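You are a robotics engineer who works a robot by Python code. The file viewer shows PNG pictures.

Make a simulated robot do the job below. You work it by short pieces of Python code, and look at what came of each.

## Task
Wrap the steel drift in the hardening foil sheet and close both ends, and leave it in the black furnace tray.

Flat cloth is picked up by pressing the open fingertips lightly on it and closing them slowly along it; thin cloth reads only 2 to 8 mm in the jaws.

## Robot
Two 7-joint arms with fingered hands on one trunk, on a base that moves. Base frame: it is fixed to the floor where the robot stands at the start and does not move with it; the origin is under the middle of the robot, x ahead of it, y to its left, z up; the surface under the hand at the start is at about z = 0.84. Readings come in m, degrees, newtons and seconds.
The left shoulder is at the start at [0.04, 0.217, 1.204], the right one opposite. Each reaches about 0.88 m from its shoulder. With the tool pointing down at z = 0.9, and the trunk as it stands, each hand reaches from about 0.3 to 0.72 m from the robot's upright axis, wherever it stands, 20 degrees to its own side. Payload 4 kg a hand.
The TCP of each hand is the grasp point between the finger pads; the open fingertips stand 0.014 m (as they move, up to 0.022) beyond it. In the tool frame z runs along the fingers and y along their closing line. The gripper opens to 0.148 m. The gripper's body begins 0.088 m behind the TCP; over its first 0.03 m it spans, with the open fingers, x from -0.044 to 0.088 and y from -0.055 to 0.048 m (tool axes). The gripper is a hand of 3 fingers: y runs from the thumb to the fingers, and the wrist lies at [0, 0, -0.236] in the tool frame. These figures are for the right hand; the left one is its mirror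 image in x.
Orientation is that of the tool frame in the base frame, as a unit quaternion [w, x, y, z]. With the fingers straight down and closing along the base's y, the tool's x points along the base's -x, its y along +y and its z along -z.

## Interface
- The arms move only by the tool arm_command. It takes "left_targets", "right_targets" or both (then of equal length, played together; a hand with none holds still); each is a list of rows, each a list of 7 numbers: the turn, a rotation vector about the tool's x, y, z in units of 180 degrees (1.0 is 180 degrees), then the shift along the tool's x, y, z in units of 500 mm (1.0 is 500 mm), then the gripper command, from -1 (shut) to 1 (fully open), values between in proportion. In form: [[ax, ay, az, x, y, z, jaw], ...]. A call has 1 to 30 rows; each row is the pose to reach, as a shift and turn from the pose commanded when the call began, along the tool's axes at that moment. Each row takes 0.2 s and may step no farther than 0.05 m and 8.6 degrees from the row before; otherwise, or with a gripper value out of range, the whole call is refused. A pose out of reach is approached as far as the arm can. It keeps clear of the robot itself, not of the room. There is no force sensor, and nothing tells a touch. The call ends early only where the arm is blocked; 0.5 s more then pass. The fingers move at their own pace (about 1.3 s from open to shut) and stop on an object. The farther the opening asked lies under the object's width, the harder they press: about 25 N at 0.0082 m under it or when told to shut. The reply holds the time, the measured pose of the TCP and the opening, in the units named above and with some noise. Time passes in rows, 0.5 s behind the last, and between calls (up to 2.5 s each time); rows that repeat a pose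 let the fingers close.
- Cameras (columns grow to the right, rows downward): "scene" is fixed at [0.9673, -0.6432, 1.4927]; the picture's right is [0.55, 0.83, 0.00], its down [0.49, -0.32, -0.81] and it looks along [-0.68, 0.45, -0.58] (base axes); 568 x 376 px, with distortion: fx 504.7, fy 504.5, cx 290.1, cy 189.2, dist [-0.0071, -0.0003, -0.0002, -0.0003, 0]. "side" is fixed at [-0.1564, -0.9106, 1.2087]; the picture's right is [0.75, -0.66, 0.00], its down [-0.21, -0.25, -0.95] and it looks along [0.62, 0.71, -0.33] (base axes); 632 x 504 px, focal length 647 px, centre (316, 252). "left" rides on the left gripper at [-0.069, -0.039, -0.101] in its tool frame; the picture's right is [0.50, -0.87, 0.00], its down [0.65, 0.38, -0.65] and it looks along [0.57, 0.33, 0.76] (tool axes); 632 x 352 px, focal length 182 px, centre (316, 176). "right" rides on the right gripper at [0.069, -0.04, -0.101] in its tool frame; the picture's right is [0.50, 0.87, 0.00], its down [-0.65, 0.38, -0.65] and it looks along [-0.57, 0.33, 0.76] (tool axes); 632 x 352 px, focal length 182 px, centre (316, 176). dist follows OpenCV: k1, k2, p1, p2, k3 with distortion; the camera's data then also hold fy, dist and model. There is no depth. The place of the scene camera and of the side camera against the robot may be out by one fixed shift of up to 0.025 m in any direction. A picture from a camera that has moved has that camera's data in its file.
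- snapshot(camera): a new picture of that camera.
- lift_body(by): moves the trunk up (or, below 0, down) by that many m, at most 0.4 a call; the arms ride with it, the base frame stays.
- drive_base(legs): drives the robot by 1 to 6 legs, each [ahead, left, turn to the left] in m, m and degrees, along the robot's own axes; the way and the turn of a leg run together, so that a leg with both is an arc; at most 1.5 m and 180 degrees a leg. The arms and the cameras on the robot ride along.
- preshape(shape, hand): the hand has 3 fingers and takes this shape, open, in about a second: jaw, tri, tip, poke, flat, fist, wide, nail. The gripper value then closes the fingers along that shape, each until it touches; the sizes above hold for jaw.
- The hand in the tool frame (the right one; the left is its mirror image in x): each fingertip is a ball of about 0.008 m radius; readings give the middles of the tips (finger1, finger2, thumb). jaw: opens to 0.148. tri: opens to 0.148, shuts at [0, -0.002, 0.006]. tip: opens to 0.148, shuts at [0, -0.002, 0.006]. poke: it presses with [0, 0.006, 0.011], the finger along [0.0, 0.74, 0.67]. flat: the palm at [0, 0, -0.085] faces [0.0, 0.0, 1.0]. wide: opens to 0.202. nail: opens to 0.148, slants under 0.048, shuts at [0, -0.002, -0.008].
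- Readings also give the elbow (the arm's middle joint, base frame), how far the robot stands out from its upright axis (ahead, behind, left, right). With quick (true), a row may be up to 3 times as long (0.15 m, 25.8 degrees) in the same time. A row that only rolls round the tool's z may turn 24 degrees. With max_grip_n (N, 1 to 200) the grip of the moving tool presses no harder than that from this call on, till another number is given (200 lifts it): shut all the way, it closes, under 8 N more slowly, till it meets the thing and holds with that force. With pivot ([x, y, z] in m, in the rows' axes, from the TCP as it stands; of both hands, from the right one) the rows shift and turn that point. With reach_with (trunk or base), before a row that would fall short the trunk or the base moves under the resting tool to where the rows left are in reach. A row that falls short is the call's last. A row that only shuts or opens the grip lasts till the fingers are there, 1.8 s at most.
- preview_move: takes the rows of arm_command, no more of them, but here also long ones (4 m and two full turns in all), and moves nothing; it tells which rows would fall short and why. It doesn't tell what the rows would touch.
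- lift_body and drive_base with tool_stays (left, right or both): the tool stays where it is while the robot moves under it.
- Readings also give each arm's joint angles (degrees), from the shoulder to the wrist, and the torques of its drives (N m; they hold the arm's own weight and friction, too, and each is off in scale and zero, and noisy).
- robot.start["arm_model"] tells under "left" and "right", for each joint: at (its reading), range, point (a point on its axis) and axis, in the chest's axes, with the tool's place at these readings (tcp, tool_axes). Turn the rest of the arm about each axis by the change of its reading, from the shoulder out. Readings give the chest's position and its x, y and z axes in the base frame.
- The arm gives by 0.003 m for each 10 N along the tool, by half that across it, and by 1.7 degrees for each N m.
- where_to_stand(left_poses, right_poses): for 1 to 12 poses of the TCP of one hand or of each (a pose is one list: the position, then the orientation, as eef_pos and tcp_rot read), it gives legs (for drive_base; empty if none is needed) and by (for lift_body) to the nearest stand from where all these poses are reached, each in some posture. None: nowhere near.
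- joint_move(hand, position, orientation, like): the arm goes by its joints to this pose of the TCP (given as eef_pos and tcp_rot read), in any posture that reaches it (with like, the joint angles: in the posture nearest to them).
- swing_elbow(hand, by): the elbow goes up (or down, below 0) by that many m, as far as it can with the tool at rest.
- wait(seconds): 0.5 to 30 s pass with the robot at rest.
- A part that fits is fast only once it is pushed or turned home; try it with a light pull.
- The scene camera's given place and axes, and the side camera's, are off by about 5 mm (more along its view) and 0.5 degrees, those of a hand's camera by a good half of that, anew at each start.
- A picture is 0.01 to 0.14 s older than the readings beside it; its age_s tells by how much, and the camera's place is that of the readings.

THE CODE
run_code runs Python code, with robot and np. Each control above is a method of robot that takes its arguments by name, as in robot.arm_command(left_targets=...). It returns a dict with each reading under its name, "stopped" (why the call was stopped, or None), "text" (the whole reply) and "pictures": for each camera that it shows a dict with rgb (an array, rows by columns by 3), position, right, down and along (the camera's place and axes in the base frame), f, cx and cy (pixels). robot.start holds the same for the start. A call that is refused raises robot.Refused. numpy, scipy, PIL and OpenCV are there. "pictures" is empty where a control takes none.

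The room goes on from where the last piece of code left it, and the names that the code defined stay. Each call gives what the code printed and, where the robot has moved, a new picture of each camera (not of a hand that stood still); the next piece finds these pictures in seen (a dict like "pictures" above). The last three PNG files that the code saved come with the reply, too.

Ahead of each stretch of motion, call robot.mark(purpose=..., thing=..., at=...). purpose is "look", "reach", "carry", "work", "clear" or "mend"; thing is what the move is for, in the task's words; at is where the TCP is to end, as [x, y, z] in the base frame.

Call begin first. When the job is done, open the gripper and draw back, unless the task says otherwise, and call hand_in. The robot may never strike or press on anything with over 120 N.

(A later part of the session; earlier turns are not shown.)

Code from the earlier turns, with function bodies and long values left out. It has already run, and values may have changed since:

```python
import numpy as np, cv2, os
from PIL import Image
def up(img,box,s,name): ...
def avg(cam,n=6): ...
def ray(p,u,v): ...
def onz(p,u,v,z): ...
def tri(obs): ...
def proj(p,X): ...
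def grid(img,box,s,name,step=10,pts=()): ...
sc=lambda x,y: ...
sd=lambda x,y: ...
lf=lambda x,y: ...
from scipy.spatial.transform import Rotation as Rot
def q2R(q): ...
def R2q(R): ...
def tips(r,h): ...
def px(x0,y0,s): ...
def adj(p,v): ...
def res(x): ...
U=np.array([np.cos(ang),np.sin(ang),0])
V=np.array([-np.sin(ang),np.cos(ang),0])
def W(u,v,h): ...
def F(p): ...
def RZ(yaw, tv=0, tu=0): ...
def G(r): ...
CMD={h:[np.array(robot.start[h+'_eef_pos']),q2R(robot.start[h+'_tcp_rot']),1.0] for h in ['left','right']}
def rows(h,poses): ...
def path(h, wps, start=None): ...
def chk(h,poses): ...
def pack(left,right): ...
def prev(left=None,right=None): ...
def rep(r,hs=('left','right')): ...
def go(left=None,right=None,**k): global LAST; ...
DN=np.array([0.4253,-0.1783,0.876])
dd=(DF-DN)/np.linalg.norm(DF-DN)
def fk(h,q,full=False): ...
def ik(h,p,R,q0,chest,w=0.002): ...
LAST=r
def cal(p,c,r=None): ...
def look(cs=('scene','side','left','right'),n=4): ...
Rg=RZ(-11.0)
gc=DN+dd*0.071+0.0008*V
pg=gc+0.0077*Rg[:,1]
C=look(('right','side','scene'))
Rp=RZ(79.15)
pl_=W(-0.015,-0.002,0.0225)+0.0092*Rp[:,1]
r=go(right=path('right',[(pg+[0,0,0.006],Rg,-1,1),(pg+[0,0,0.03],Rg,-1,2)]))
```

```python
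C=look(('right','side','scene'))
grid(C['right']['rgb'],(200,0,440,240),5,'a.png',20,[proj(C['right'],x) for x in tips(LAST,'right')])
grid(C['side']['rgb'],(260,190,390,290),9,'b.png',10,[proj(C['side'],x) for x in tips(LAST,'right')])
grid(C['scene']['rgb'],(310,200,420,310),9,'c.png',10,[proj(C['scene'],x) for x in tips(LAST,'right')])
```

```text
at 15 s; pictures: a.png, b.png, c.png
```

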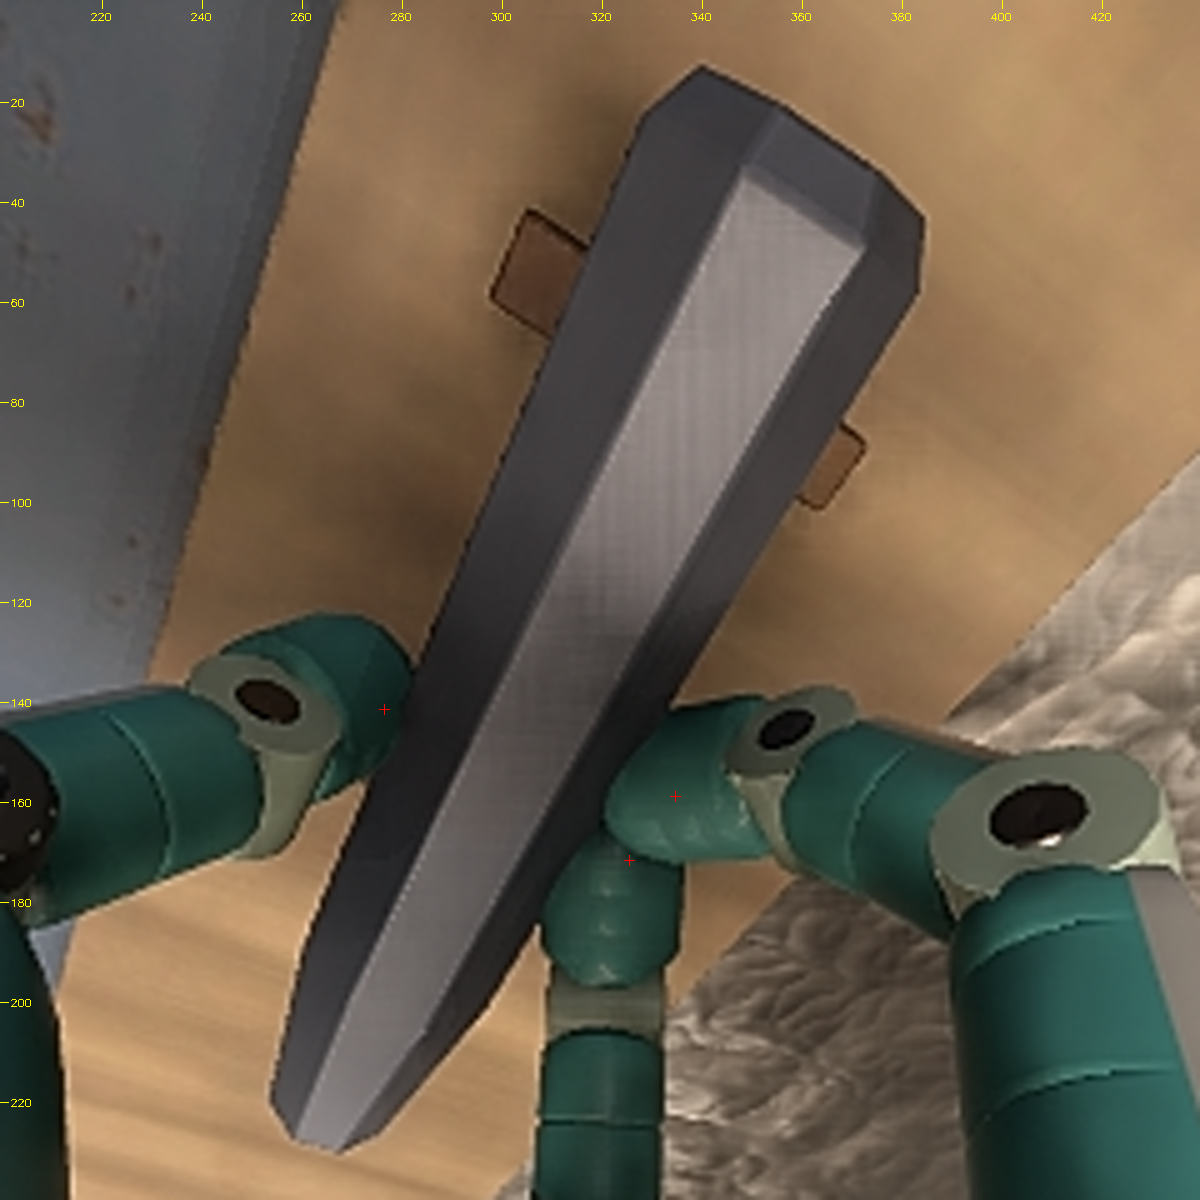

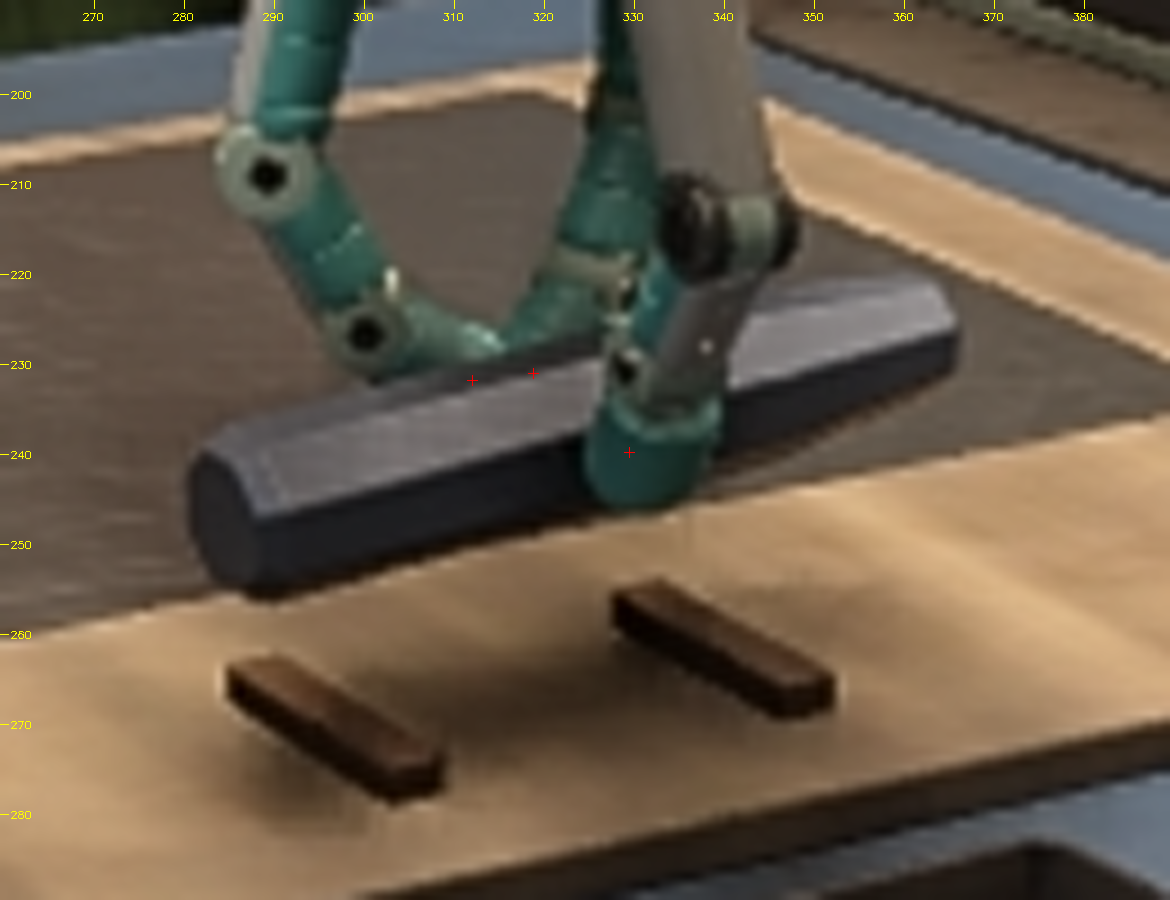

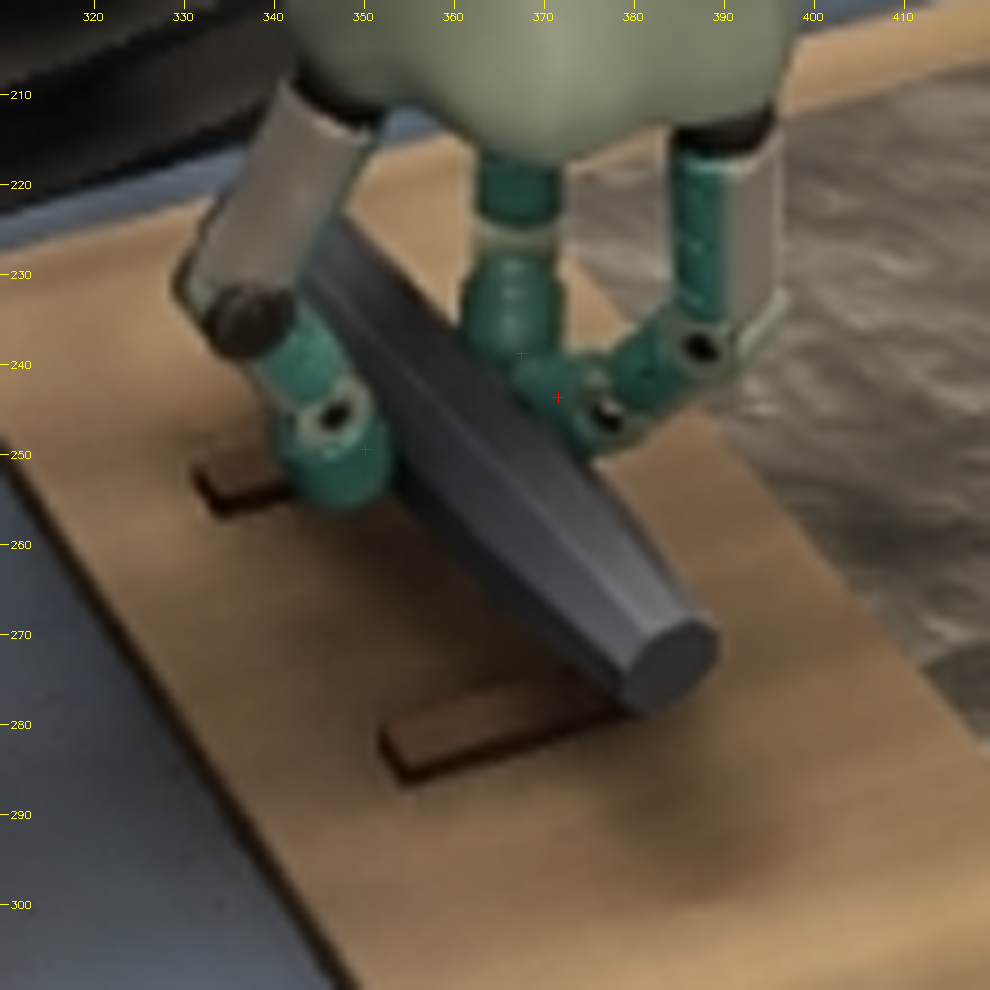

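```python
a=px(200,0,5);b=px(260,190,9);c=px(310,200,9)
dn,e1=tri([(C['right'],*a(808,150)),(C['side'],*b(225,520))]);df,e2=tri([(C['scene'],*c(668,667)),(C['side'],*b(932,325)),(C['right'],*a(322,1095))])
print(F(dn),e1,F(df),e2,np.linalg.norm(df-dn))
p0,R0,_=CMD['right']
mid=(dn+df)/2;ax=(df-dn)/np.linalg.norm(df-dn)
print('yaw',np.degrees(np.arctan2(ax@V,ax@U)),'pitch',np.degrees(np.arcsin(ax[2])),F(mid))
# turn that lays the axis along V, level
Rt=Rot.from_euler('z',90-np.degrees(np.arctan2(ax@V,ax@U)),degrees=True).as_matrix()
ax2=Rt@ax;Rl=Rot.from_rotvec(np.cross(ax2,V)*0.6).as_matrix()
Rp=Rl@Rt@R0
tm=W(-0.015,0.002,0.0175)
pl_=tm+Rl@Rt@(p0-mid);print(F(pl_))
pr=path('right',[(pl_+[0,0,0.04]-0.015*V,Rp,-1,12),(pl_+[0,0,0.012],Rp,-1,2),(pl_,Rp,-1,2)])
prev(None,pr)
```

```text
[-0.1258 -0.2393  0.0502] [0.0, 0.0] [ 0.0224 -0.2323  0.0594] [0.0005, 0.0006, 0.0009] 0.14857954098731094
yaw 2.7089695934277813 pitch 3.5500081990054215 [-0.0517 -0.2358  0.0548]
[-0.0281  0.0008  0.0222]
{'right': (np.float64(0.0254), np.float64(7.3), 16)}
every row is in reach
right fingertips at the last pose, as now bent (base frame): [[0.553, 0.023, 0.873], [0.555, 0.036, 0.872], [0.593, 0.023, 0.869]]
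at 15 s; pictures: scene, side
```

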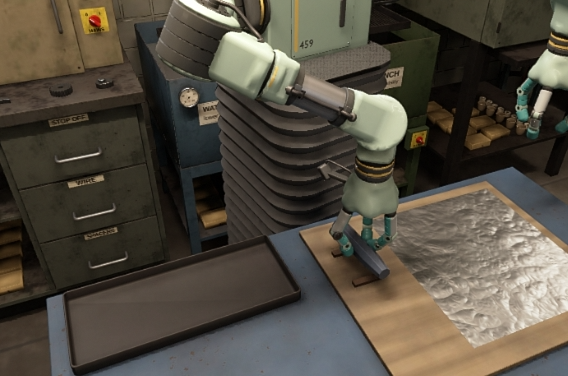

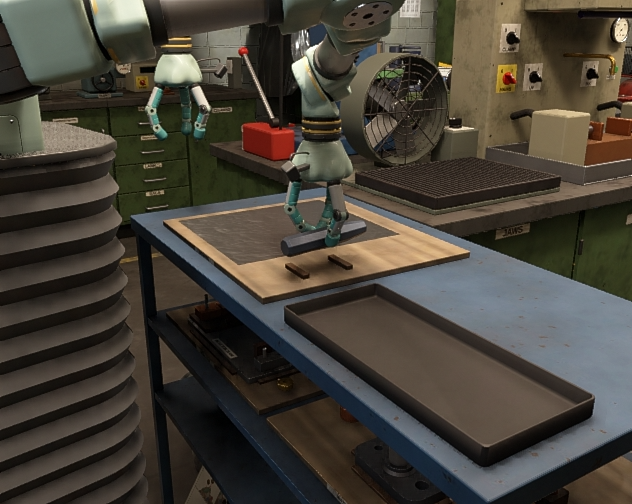

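```python
robot.mark(purpose='carry',thing='steel drift',at=list(map(float,pl_)))
r=go(right=pr)
C=look(('right','side','scene','left'))
grid(C['right']['rgb'],(170,0,470,260),4,'a.png',20)
grid(C['side']['rgb'],(200,150,380,260),7,'b.png',10)
grid(C['scene']['rgb'],(400,180,540,310),7,'c.png',10)
```

```text
t 18.6 stopped None
right uvh [-0.0287  0.0021  0.0224] err [-0.0004  0.0014  0.0002] rot err [-0.2  0.3  0.1] open 0.0353
   tips [[0.0118, 0.0075, 0.0011], [-0.0033, 0.0089, 0.0019], [-0.0005, -0.031, 0.0049]] 
   tips uvh [[-0.0367, -0.0094, 0.0218], [-0.0374, 0.0057, 0.0204], [0.0023, 0.0008, 0.0174]]
   q [94.4, -3.7, -120.7, 60.9, -93.4, 80.0, 50.2] tau [21.39, -0.63, 6.38, -2.29, -0.16, -0.16, 0.18] elbow [0.4022, -0.165, 1.2176]
at 19 s; pictures: scene, right, side, a.png, b.png, c.png
```

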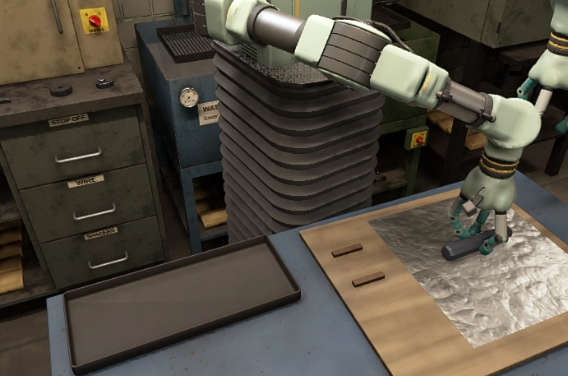

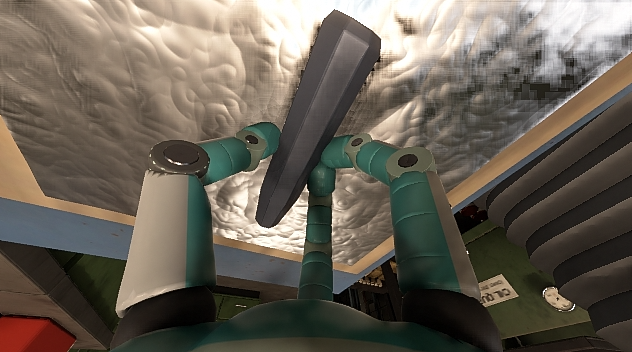

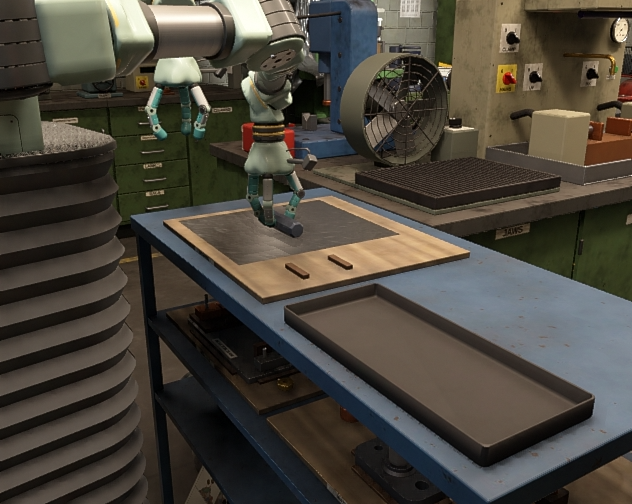

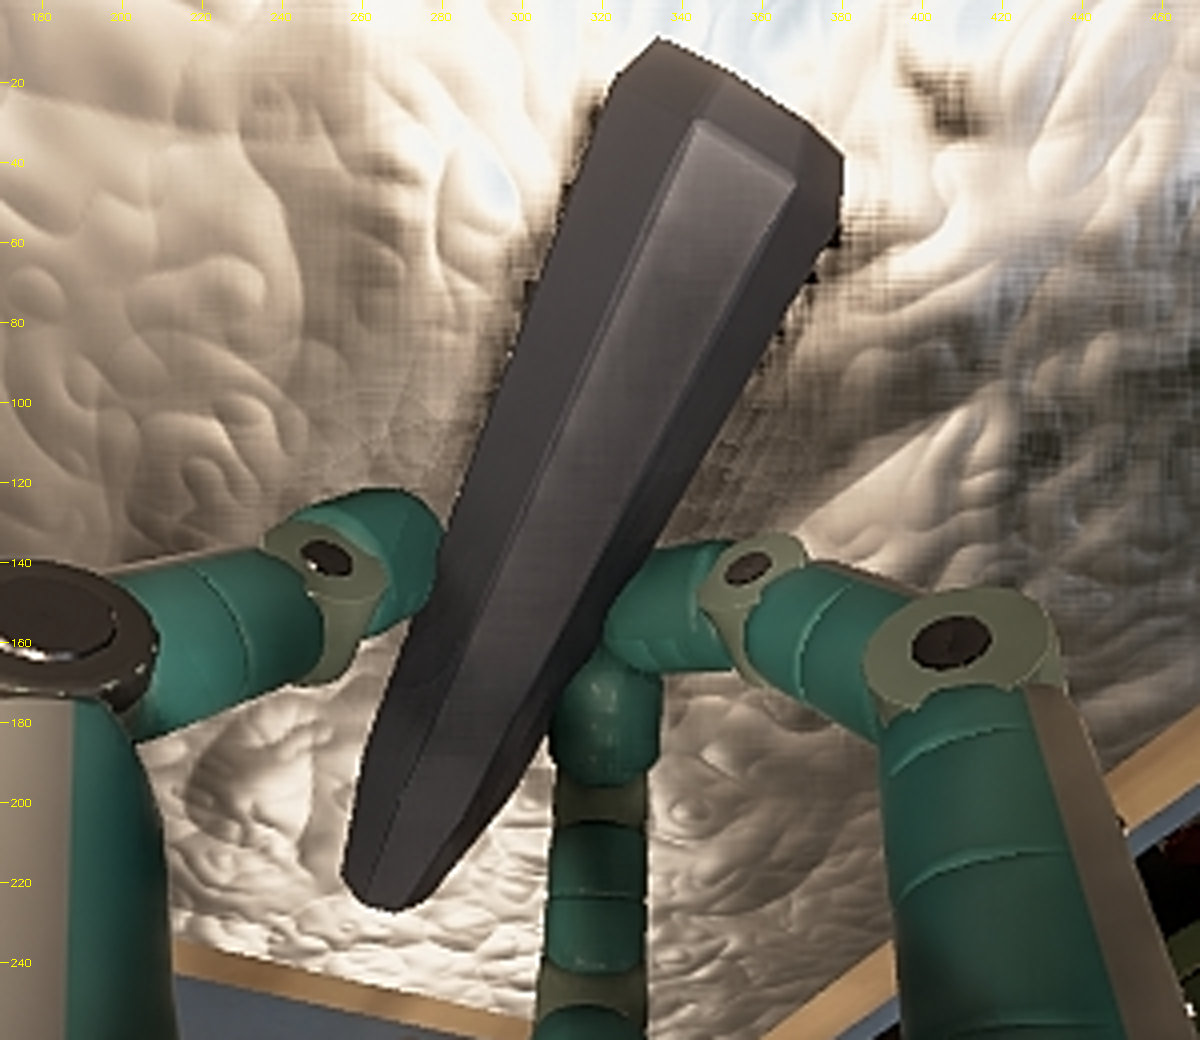

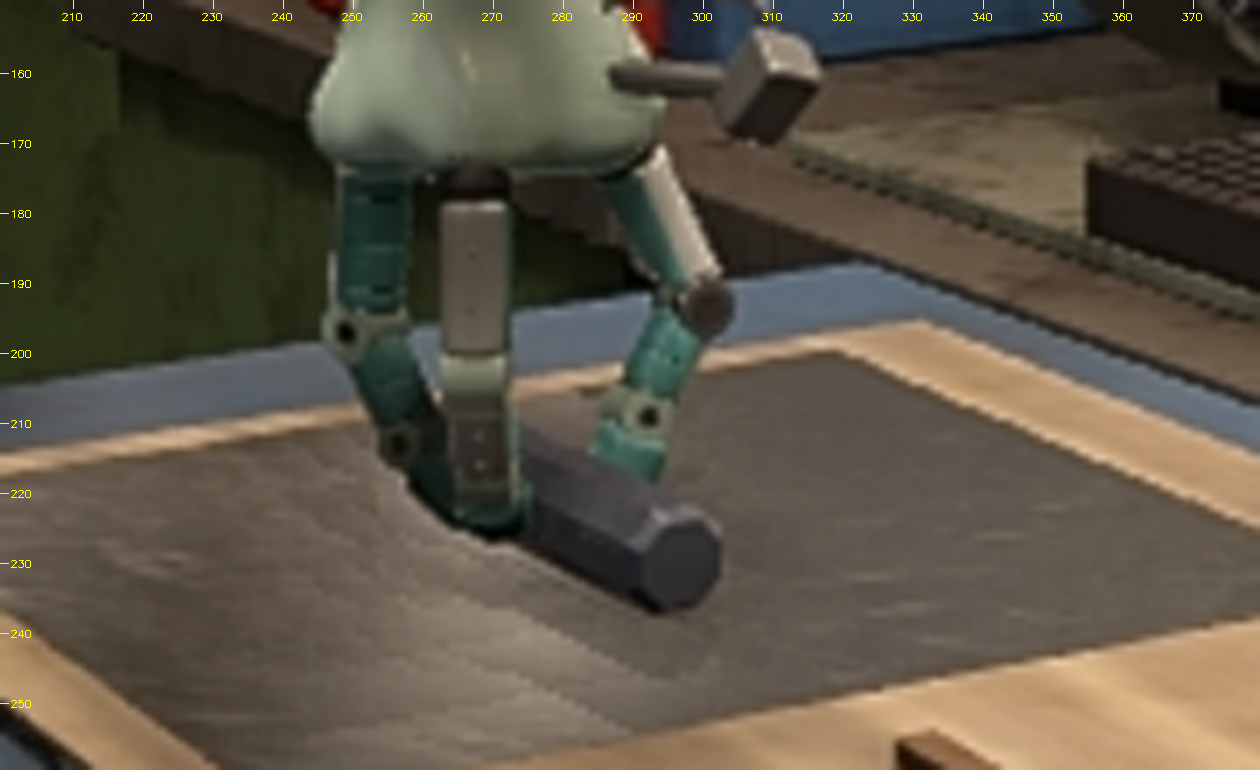

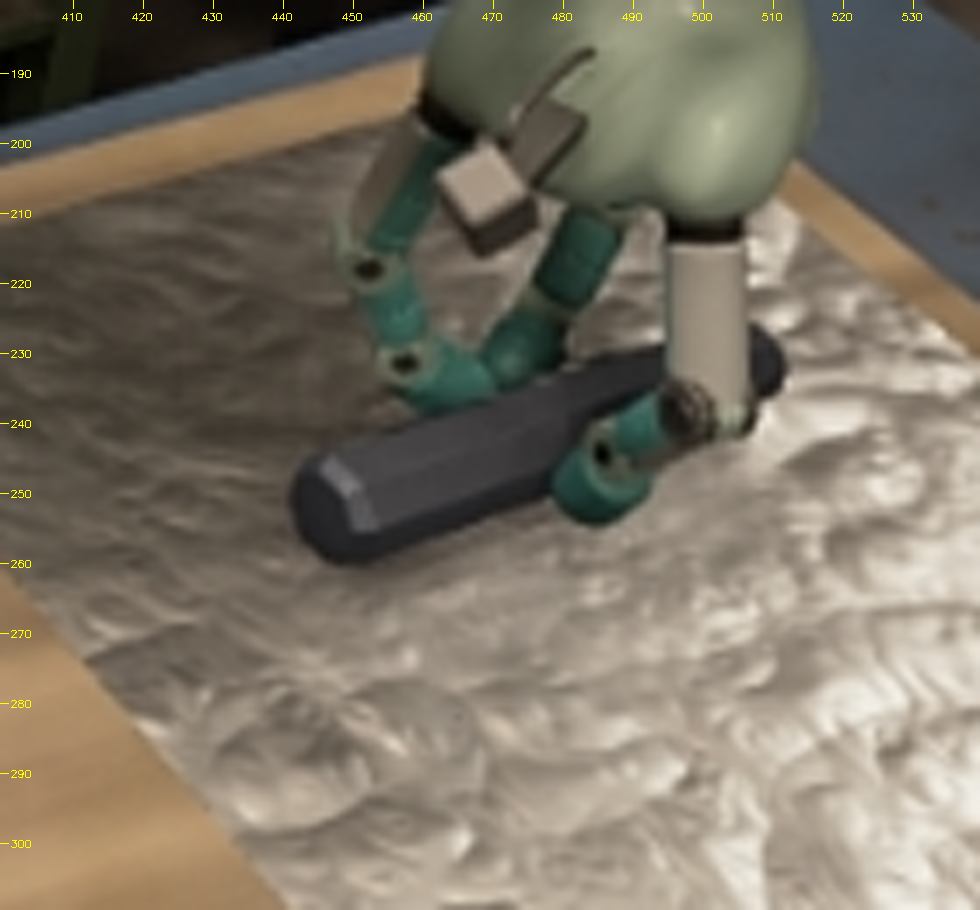

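```python
b=px(200,150,7);c=px(400,180,7)
e,er=tri([(C['side'],*b(680,562)),(C['scene'],*c(322,510))]);print('thick end',F(e),er)
p0,R0,_=CMD['right'];p1=p0-[0,0,0.002]
robot.mark(purpose='clear',thing='steel drift',at=list(map(float,p1+[0,0,0.04])))
r=go(right=path('right',[(p1,R0,-1,1),(p1,R0,G(0.034),1),(p1+0.004*U,R0,G(0.046),2),(p1+0.004*U+[0,0,0.04],R0,G(0.046),2)]))
RN=RZ(19.15);UN=-0.1645+0.010+0.040
robot.mark(purpose='reach',thing='hardening foil sheet',at=list(map(float,W(UN,-0.08,0.014))))
pr=path('right',[(W(UN+0.01,-0.075,0.05),RZ(25),G(0.040),7),(W(UN,-0.08,0.024),RN,G(0.040),2)])
pl=path('left',[(W(UN,0.10,0.06),RN,G(0.040),6),(W(UN,0.08,0.024),RN,G(0.040),3)])
prev(pl,pr)
r=go(pl,pr)
```

```text
thick end [-0.0152 -0.0745  0.017 ] [0.0002, 0.0002]
t 22.2 stopped None
right uvh [-0.0238  0.0001  0.0618] err [ 0.0001 -0.0007  0.0016] rot err [-0.1  0.1  0.1] open 0.0755
   tips [[0.0392, 0.0229, 0.0061], [-0.0387, 0.023, 0.0063], [-0.0002, -0.0461, 0.0057]] 
   tips uvh [[-0.0486, -0.0381, 0.0572], [-0.0449, 0.0396, 0.054], [0.0222, -0.0021, 0.0561]]
   q [98.4, -3.0, -119.7, 62.0, -92.0, 83.2, 48.3] tau [18.66, 0.23, 5.24, -0.85, -0.09, -0.09, 0.16] elbow [0.3992, -0.1722, 1.2417]
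{'left': (np.float64(0.0314), np.float64(0.0), 9), 'right': (np.float64(0.0228), np.float64(7.3), 9)}
every row is in reach
left fingertips at the last pose, as now bent (base frame): [[0.519, 0.155, 0.87], [0.453, 0.132, 0.87], [0.505, 0.087, 0.87]]
right fingertips at the last pose, as now bent (base frame): [[0.419, -0.023, 0.87], [0.493, 0.002, 0.869], [0.479, -0.076, 0.869]]
t 25.3 stopped None
left uvh [-0.1174  0.08    0.0239] err [-0.0029  0.0005 -0.0001] rot err [-0.2 -0.  -0. ] open 0.064
   tips [[-0.0354, 0.0199, 0.0061], [0.0341, 0.0199, 0.0064], [0.0001, -0.0404, 0.0062]] 
   tips uvh [[-0.0967, 0.1148, 0.0177], [-0.1569, 0.0801, 0.0174], [-0.0973, 0.0449, 0.0179]]
   q [84.2, 30.1, -98.1, 100.1, -126.1, 95.6, -28.8] tau [12.84, 0.68, 8.42, 0.9, -0.09, -0.05, -0.13] elbow [0.3705, 0.3748, 1.1659]
right uvh [-0.1142 -0.0818  0.025 ] err [-0.     -0.0019  0.001 ] rot err [-0.   0.2  0.1] open 0.0631
   tips [[0.0351, 0.0208, 0.006], [-0.0351, 0.0202, 0.0055], [-0.0004, -0.04, 0.0054]] 
   tips uvh [[-0.155, -0.0814, 0.0192], [-0.094, -0.0468, 0.0194], [-0.0938, -0.1163, 0.0196]]
   q [99.3, 12.8, -120.2, 99.8, -105.1, 71.8, 134.3] tau [15.9, -1.07, 6.2, -0.36, 0.03, 0.07, 0.14] elbow [0.3982, -0.2751, 1.2508]
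at 25 s; pictures: scene, right, left, side
```

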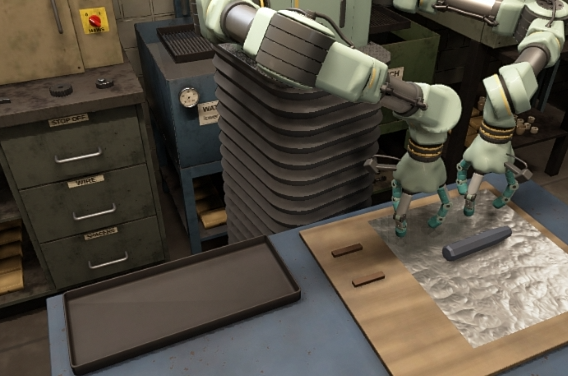

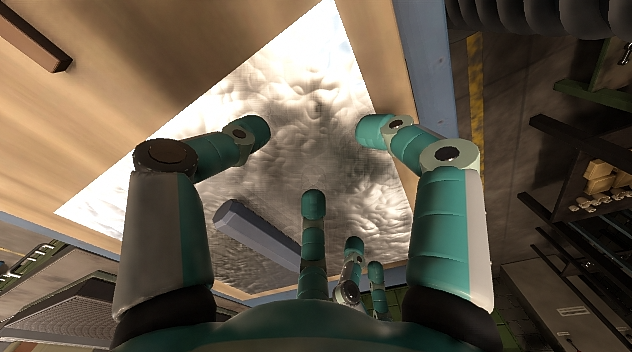

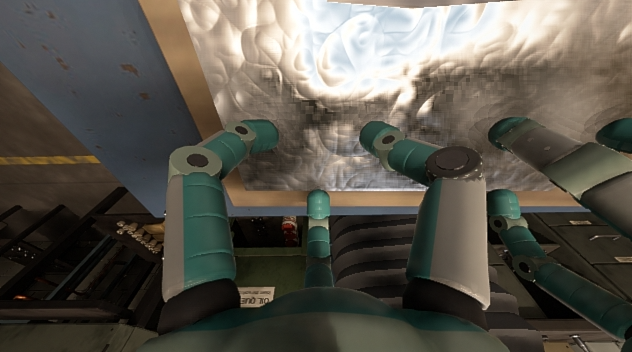

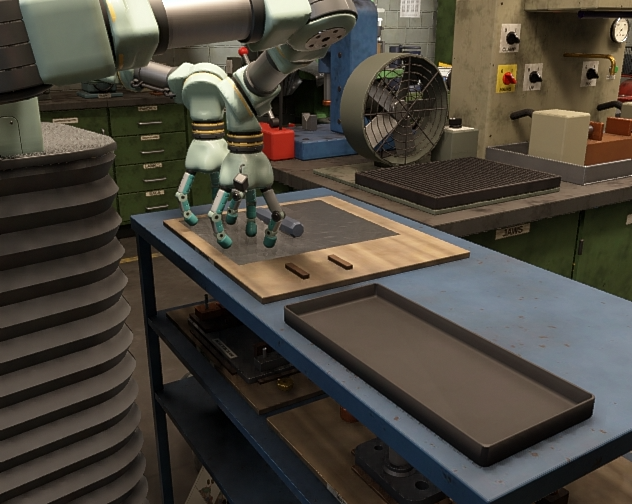

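```python
CMD['left'][0]=CMD['left'][0]+np.array([-0.0027,0.0007,0.0003])
CMD['right'][0]=CMD['right'][0]+np.array([0,-0.001,0.0007])
r=go(path('left',[(W(UN,0.08,0.017),RN,G(0.040),1),(W(UN,0.08,0.0135),RN,G(0.040),2)]),path('right',[(W(UN,-0.08,0.017),RN,G(0.040),1),(W(UN,-0.08,0.0135),RN,G(0.040),2)]))
def views(boxes=None,n=4):
    global C
    C=look(n=n)
    boxes=boxes or {}
    grid(C['scene']['rgb'],boxes.get('scene',(350,160,568,350)),6,'a.png',10)
    grid(C['side']['rgb'],boxes.get('side',(160,150,410,290)),6,'b.png',10)
    im=np.vstack([cv2.resize(C[h]['rgb'],None,fx=2,fy=2,interpolation=cv2.INTER_CUBIC) for h in('left','right')]);Image.fromarray(im).save('c.png')
views()
```

```text
t 26.6 stopped None
left uvh [-0.1138  0.0799  0.0162] err [ 0.0006 -0.0002  0.0027] rot err [-0.1 -0.1 -0. ] open 0.0648
   tips [[-0.0354, 0.0199, 0.0061], [0.0341, 0.0199, 0.0064], [0.0001, -0.0404, 0.0062]] 
   tips uvh [[-0.0931, 0.1148, 0.0101], [-0.1533, 0.0801, 0.0097], [-0.0937, 0.0449, 0.0101]]
   q [83.3, 29.5, -98.4, 98.6, -126.4, 94.8, -29.2] tau [11.62, 0.71, 6.23, 0.49, 0.02, -0.16, -0.16] elbow [0.3699, 0.3696, 1.1603]
right uvh [-0.114  -0.0785  0.0154] err [0.0008 0.0013 0.0019] rot err [-0.   0.1  0.1] open 0.0641
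   tips [[0.0351, 0.0208, 0.006], [-0.0335, 0.0204, 0.0061], [-0.0004, -0.04, 0.0054]] 
   tips uvh [[-0.1548, -0.0781, 0.0095], [-0.0953, -0.0441, 0.0092], [-0.0936, -0.113, 0.01]]
   q [98.0, 12.4, -120.4, 98.7, -105.8, 71.2, 134.3] tau [13.66, -1.43, 4.4, -0.16, -0.04, -0.15, 0.1] elbow [0.4025, -0.2694, 1.2414]
at 27 s; pictures: scene, right, left, side, a.png, b.png, c.png
```

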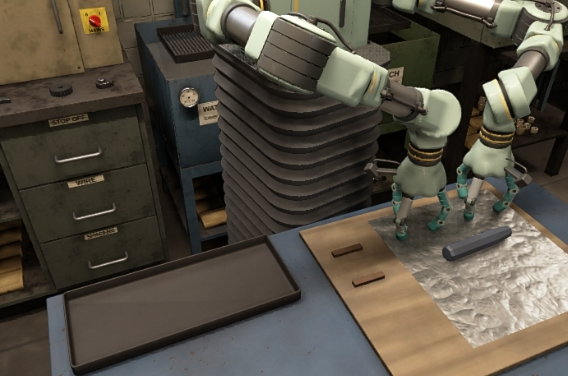

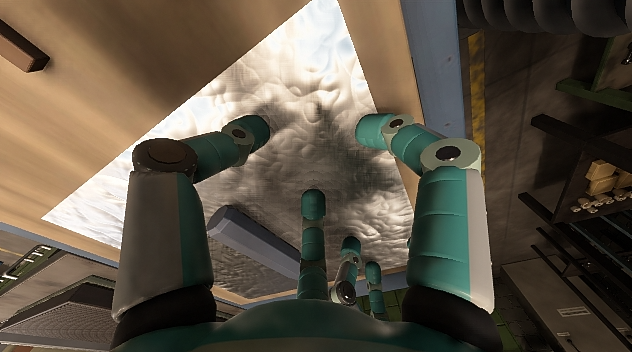

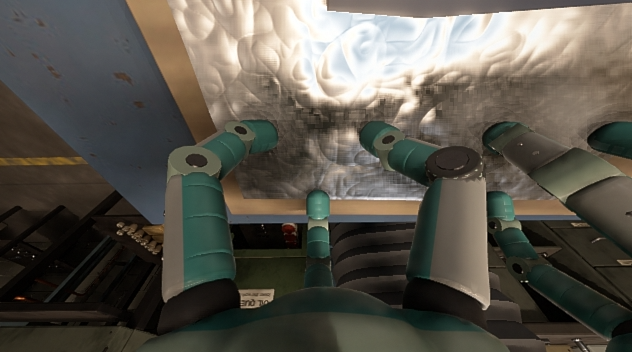

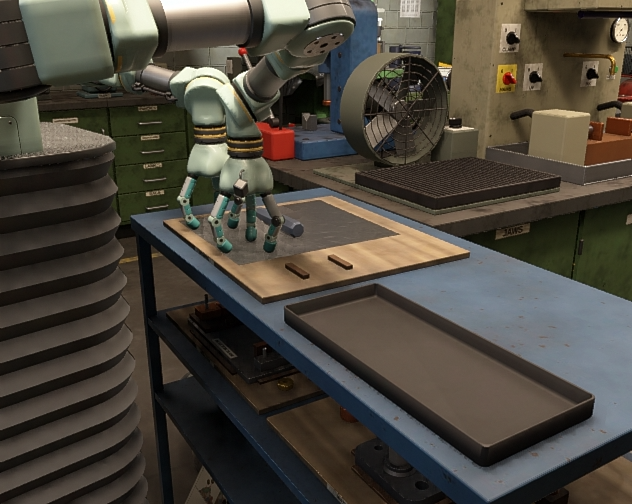

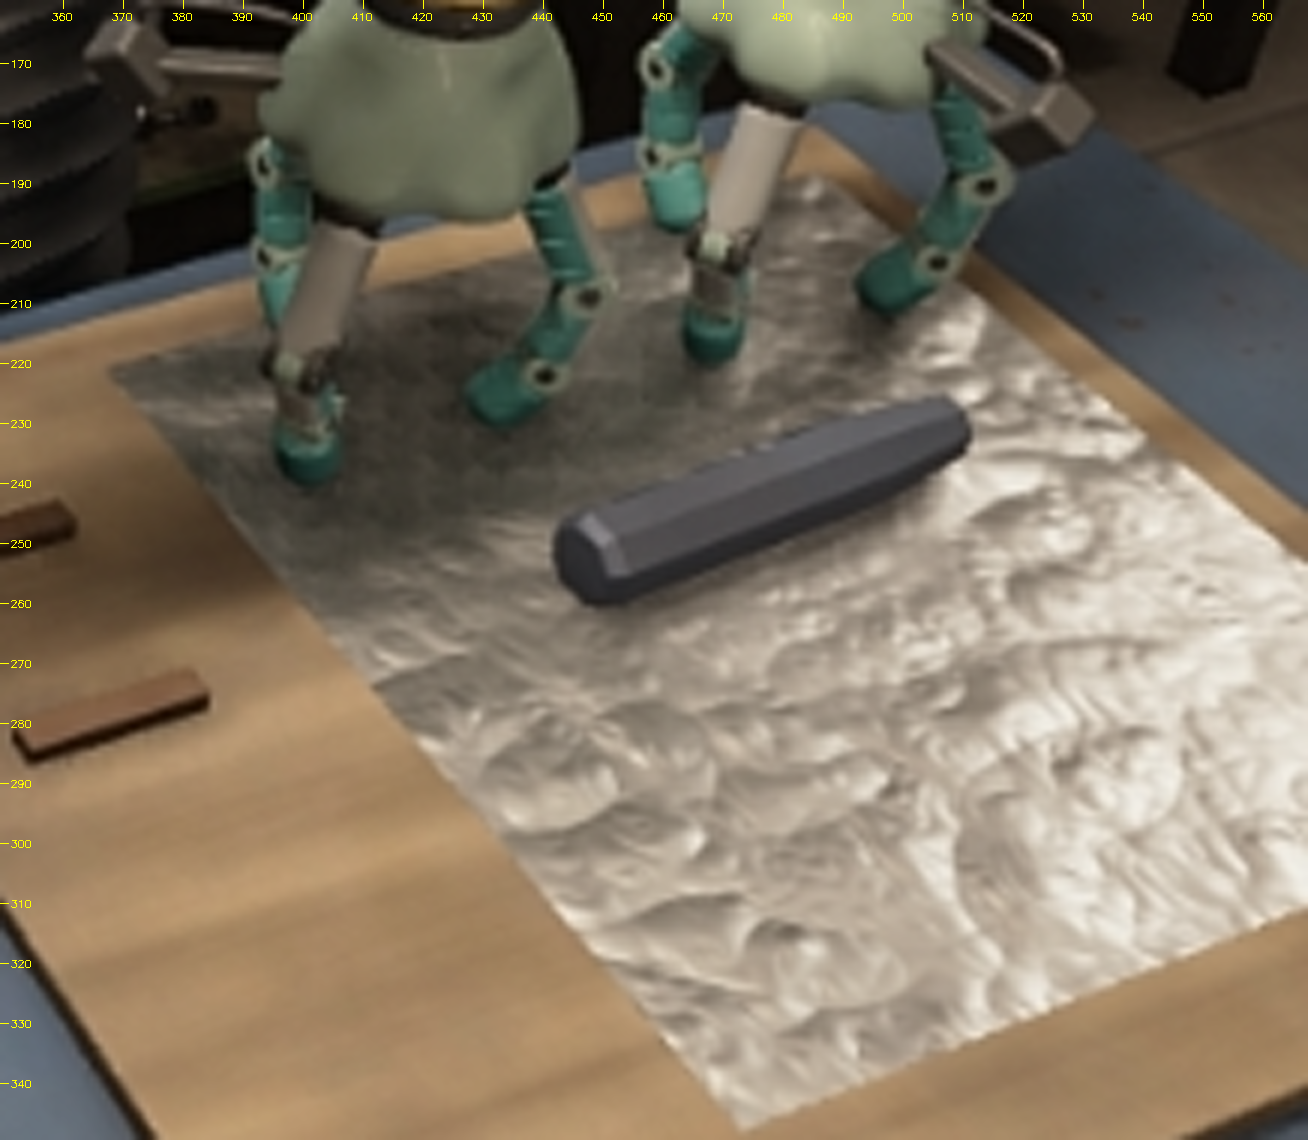

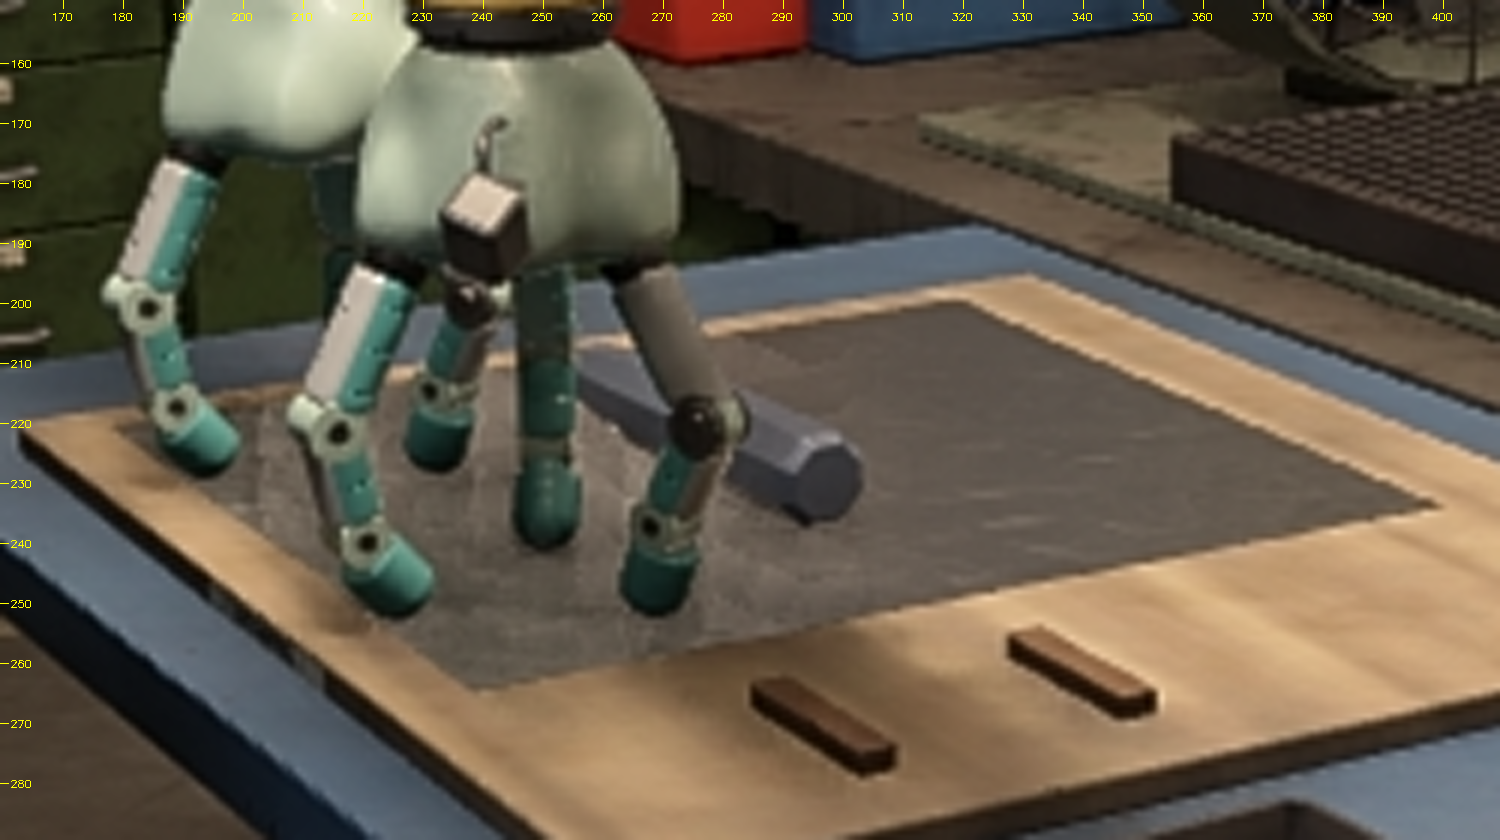

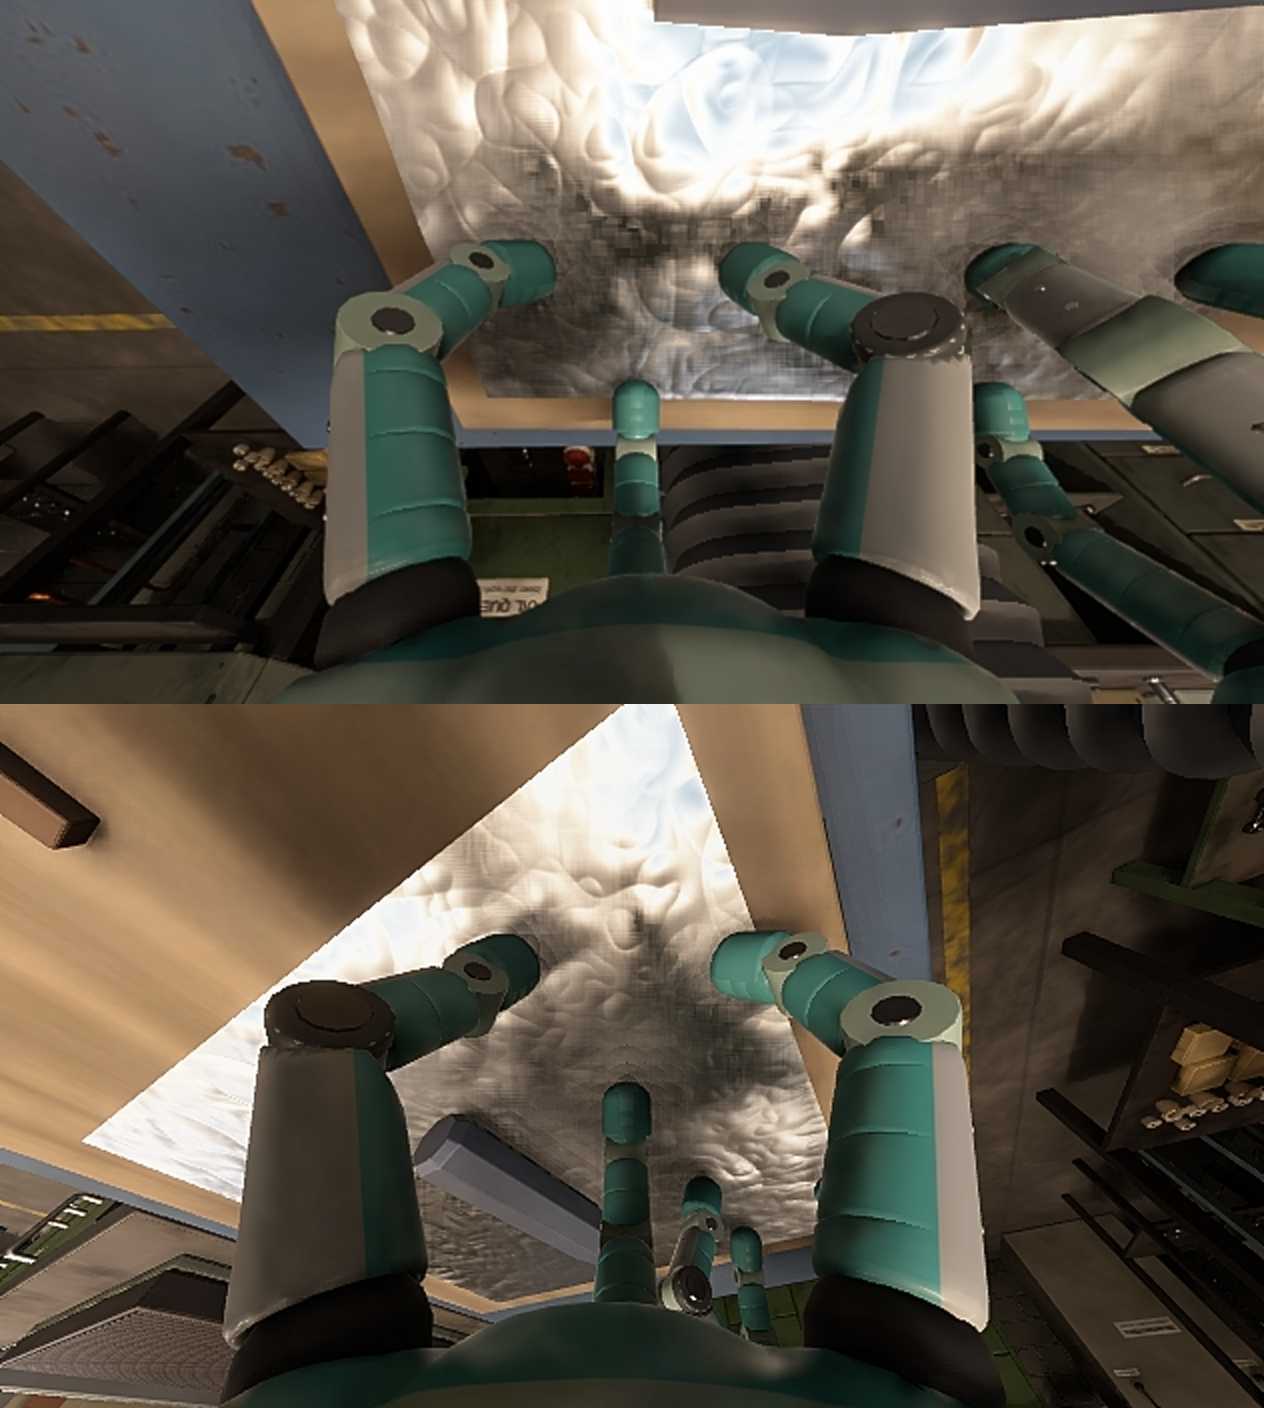

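```python
robot.mark(purpose='reach',thing='hardening foil sheet',at=list(map(float,W(UN+0.016,-0.08,0.014))))
r=go(path('left',[(W(UN+0.009,0.08,0.014),RN,G(0.022),7)]),path('right',[(W(UN+0.009,-0.08,0.0135),RN,G(0.022),7)]))
views()
```

```text
t 28.7 stopped None
left uvh [-0.104   0.0802  0.0162] err [ 0.0015 -0.0001  0.0022] rot err [-0.1  0.1 -0. ] open 0.0444
   tips [[-0.0192, 0.0109, 0.0056], [0.0195, 0.0118, 0.0054], [-0.0008, -0.0382, 0.0059]] 
   tips uvh [[-0.0928, 0.0992, 0.0105], [-0.1268, 0.0806, 0.0108], [-0.0842, 0.0475, 0.0104]]
   q [83.4, 28.7, -98.4, 96.1, -125.6, 94.6, -30.8] tau [12.17, 0.41, 7.47, 0.07, -0.33, -0.41, -0.2] elbow [0.371, 0.3665, 1.1604]
right uvh [-0.1052 -0.0781  0.0152] err [0.0006 0.0018 0.0017] rot err [-0.   0.1  0.1] open 0.0423
   tips [[0.0206, 0.0113, 0.0058], [-0.0204, 0.0119, 0.0061], [-0.0003, -0.0343, 0.0056]] 
   tips uvh [[-0.1287, -0.0786, 0.0094], [-0.0936, -0.0576, 0.0091], [-0.0878, -0.1076, 0.0096]]
   q [97.8, 12.3, -120.4, 96.7, -104.9, 71.4, 132.1] tau [13.94, -1.11, 3.88, -0.14, -0.16, 0.1, 0.19] elbow [0.4026, -0.2681, 1.2387]
at 31 s; pictures: scene, right, left, side, a.png, b.png, c.png
```

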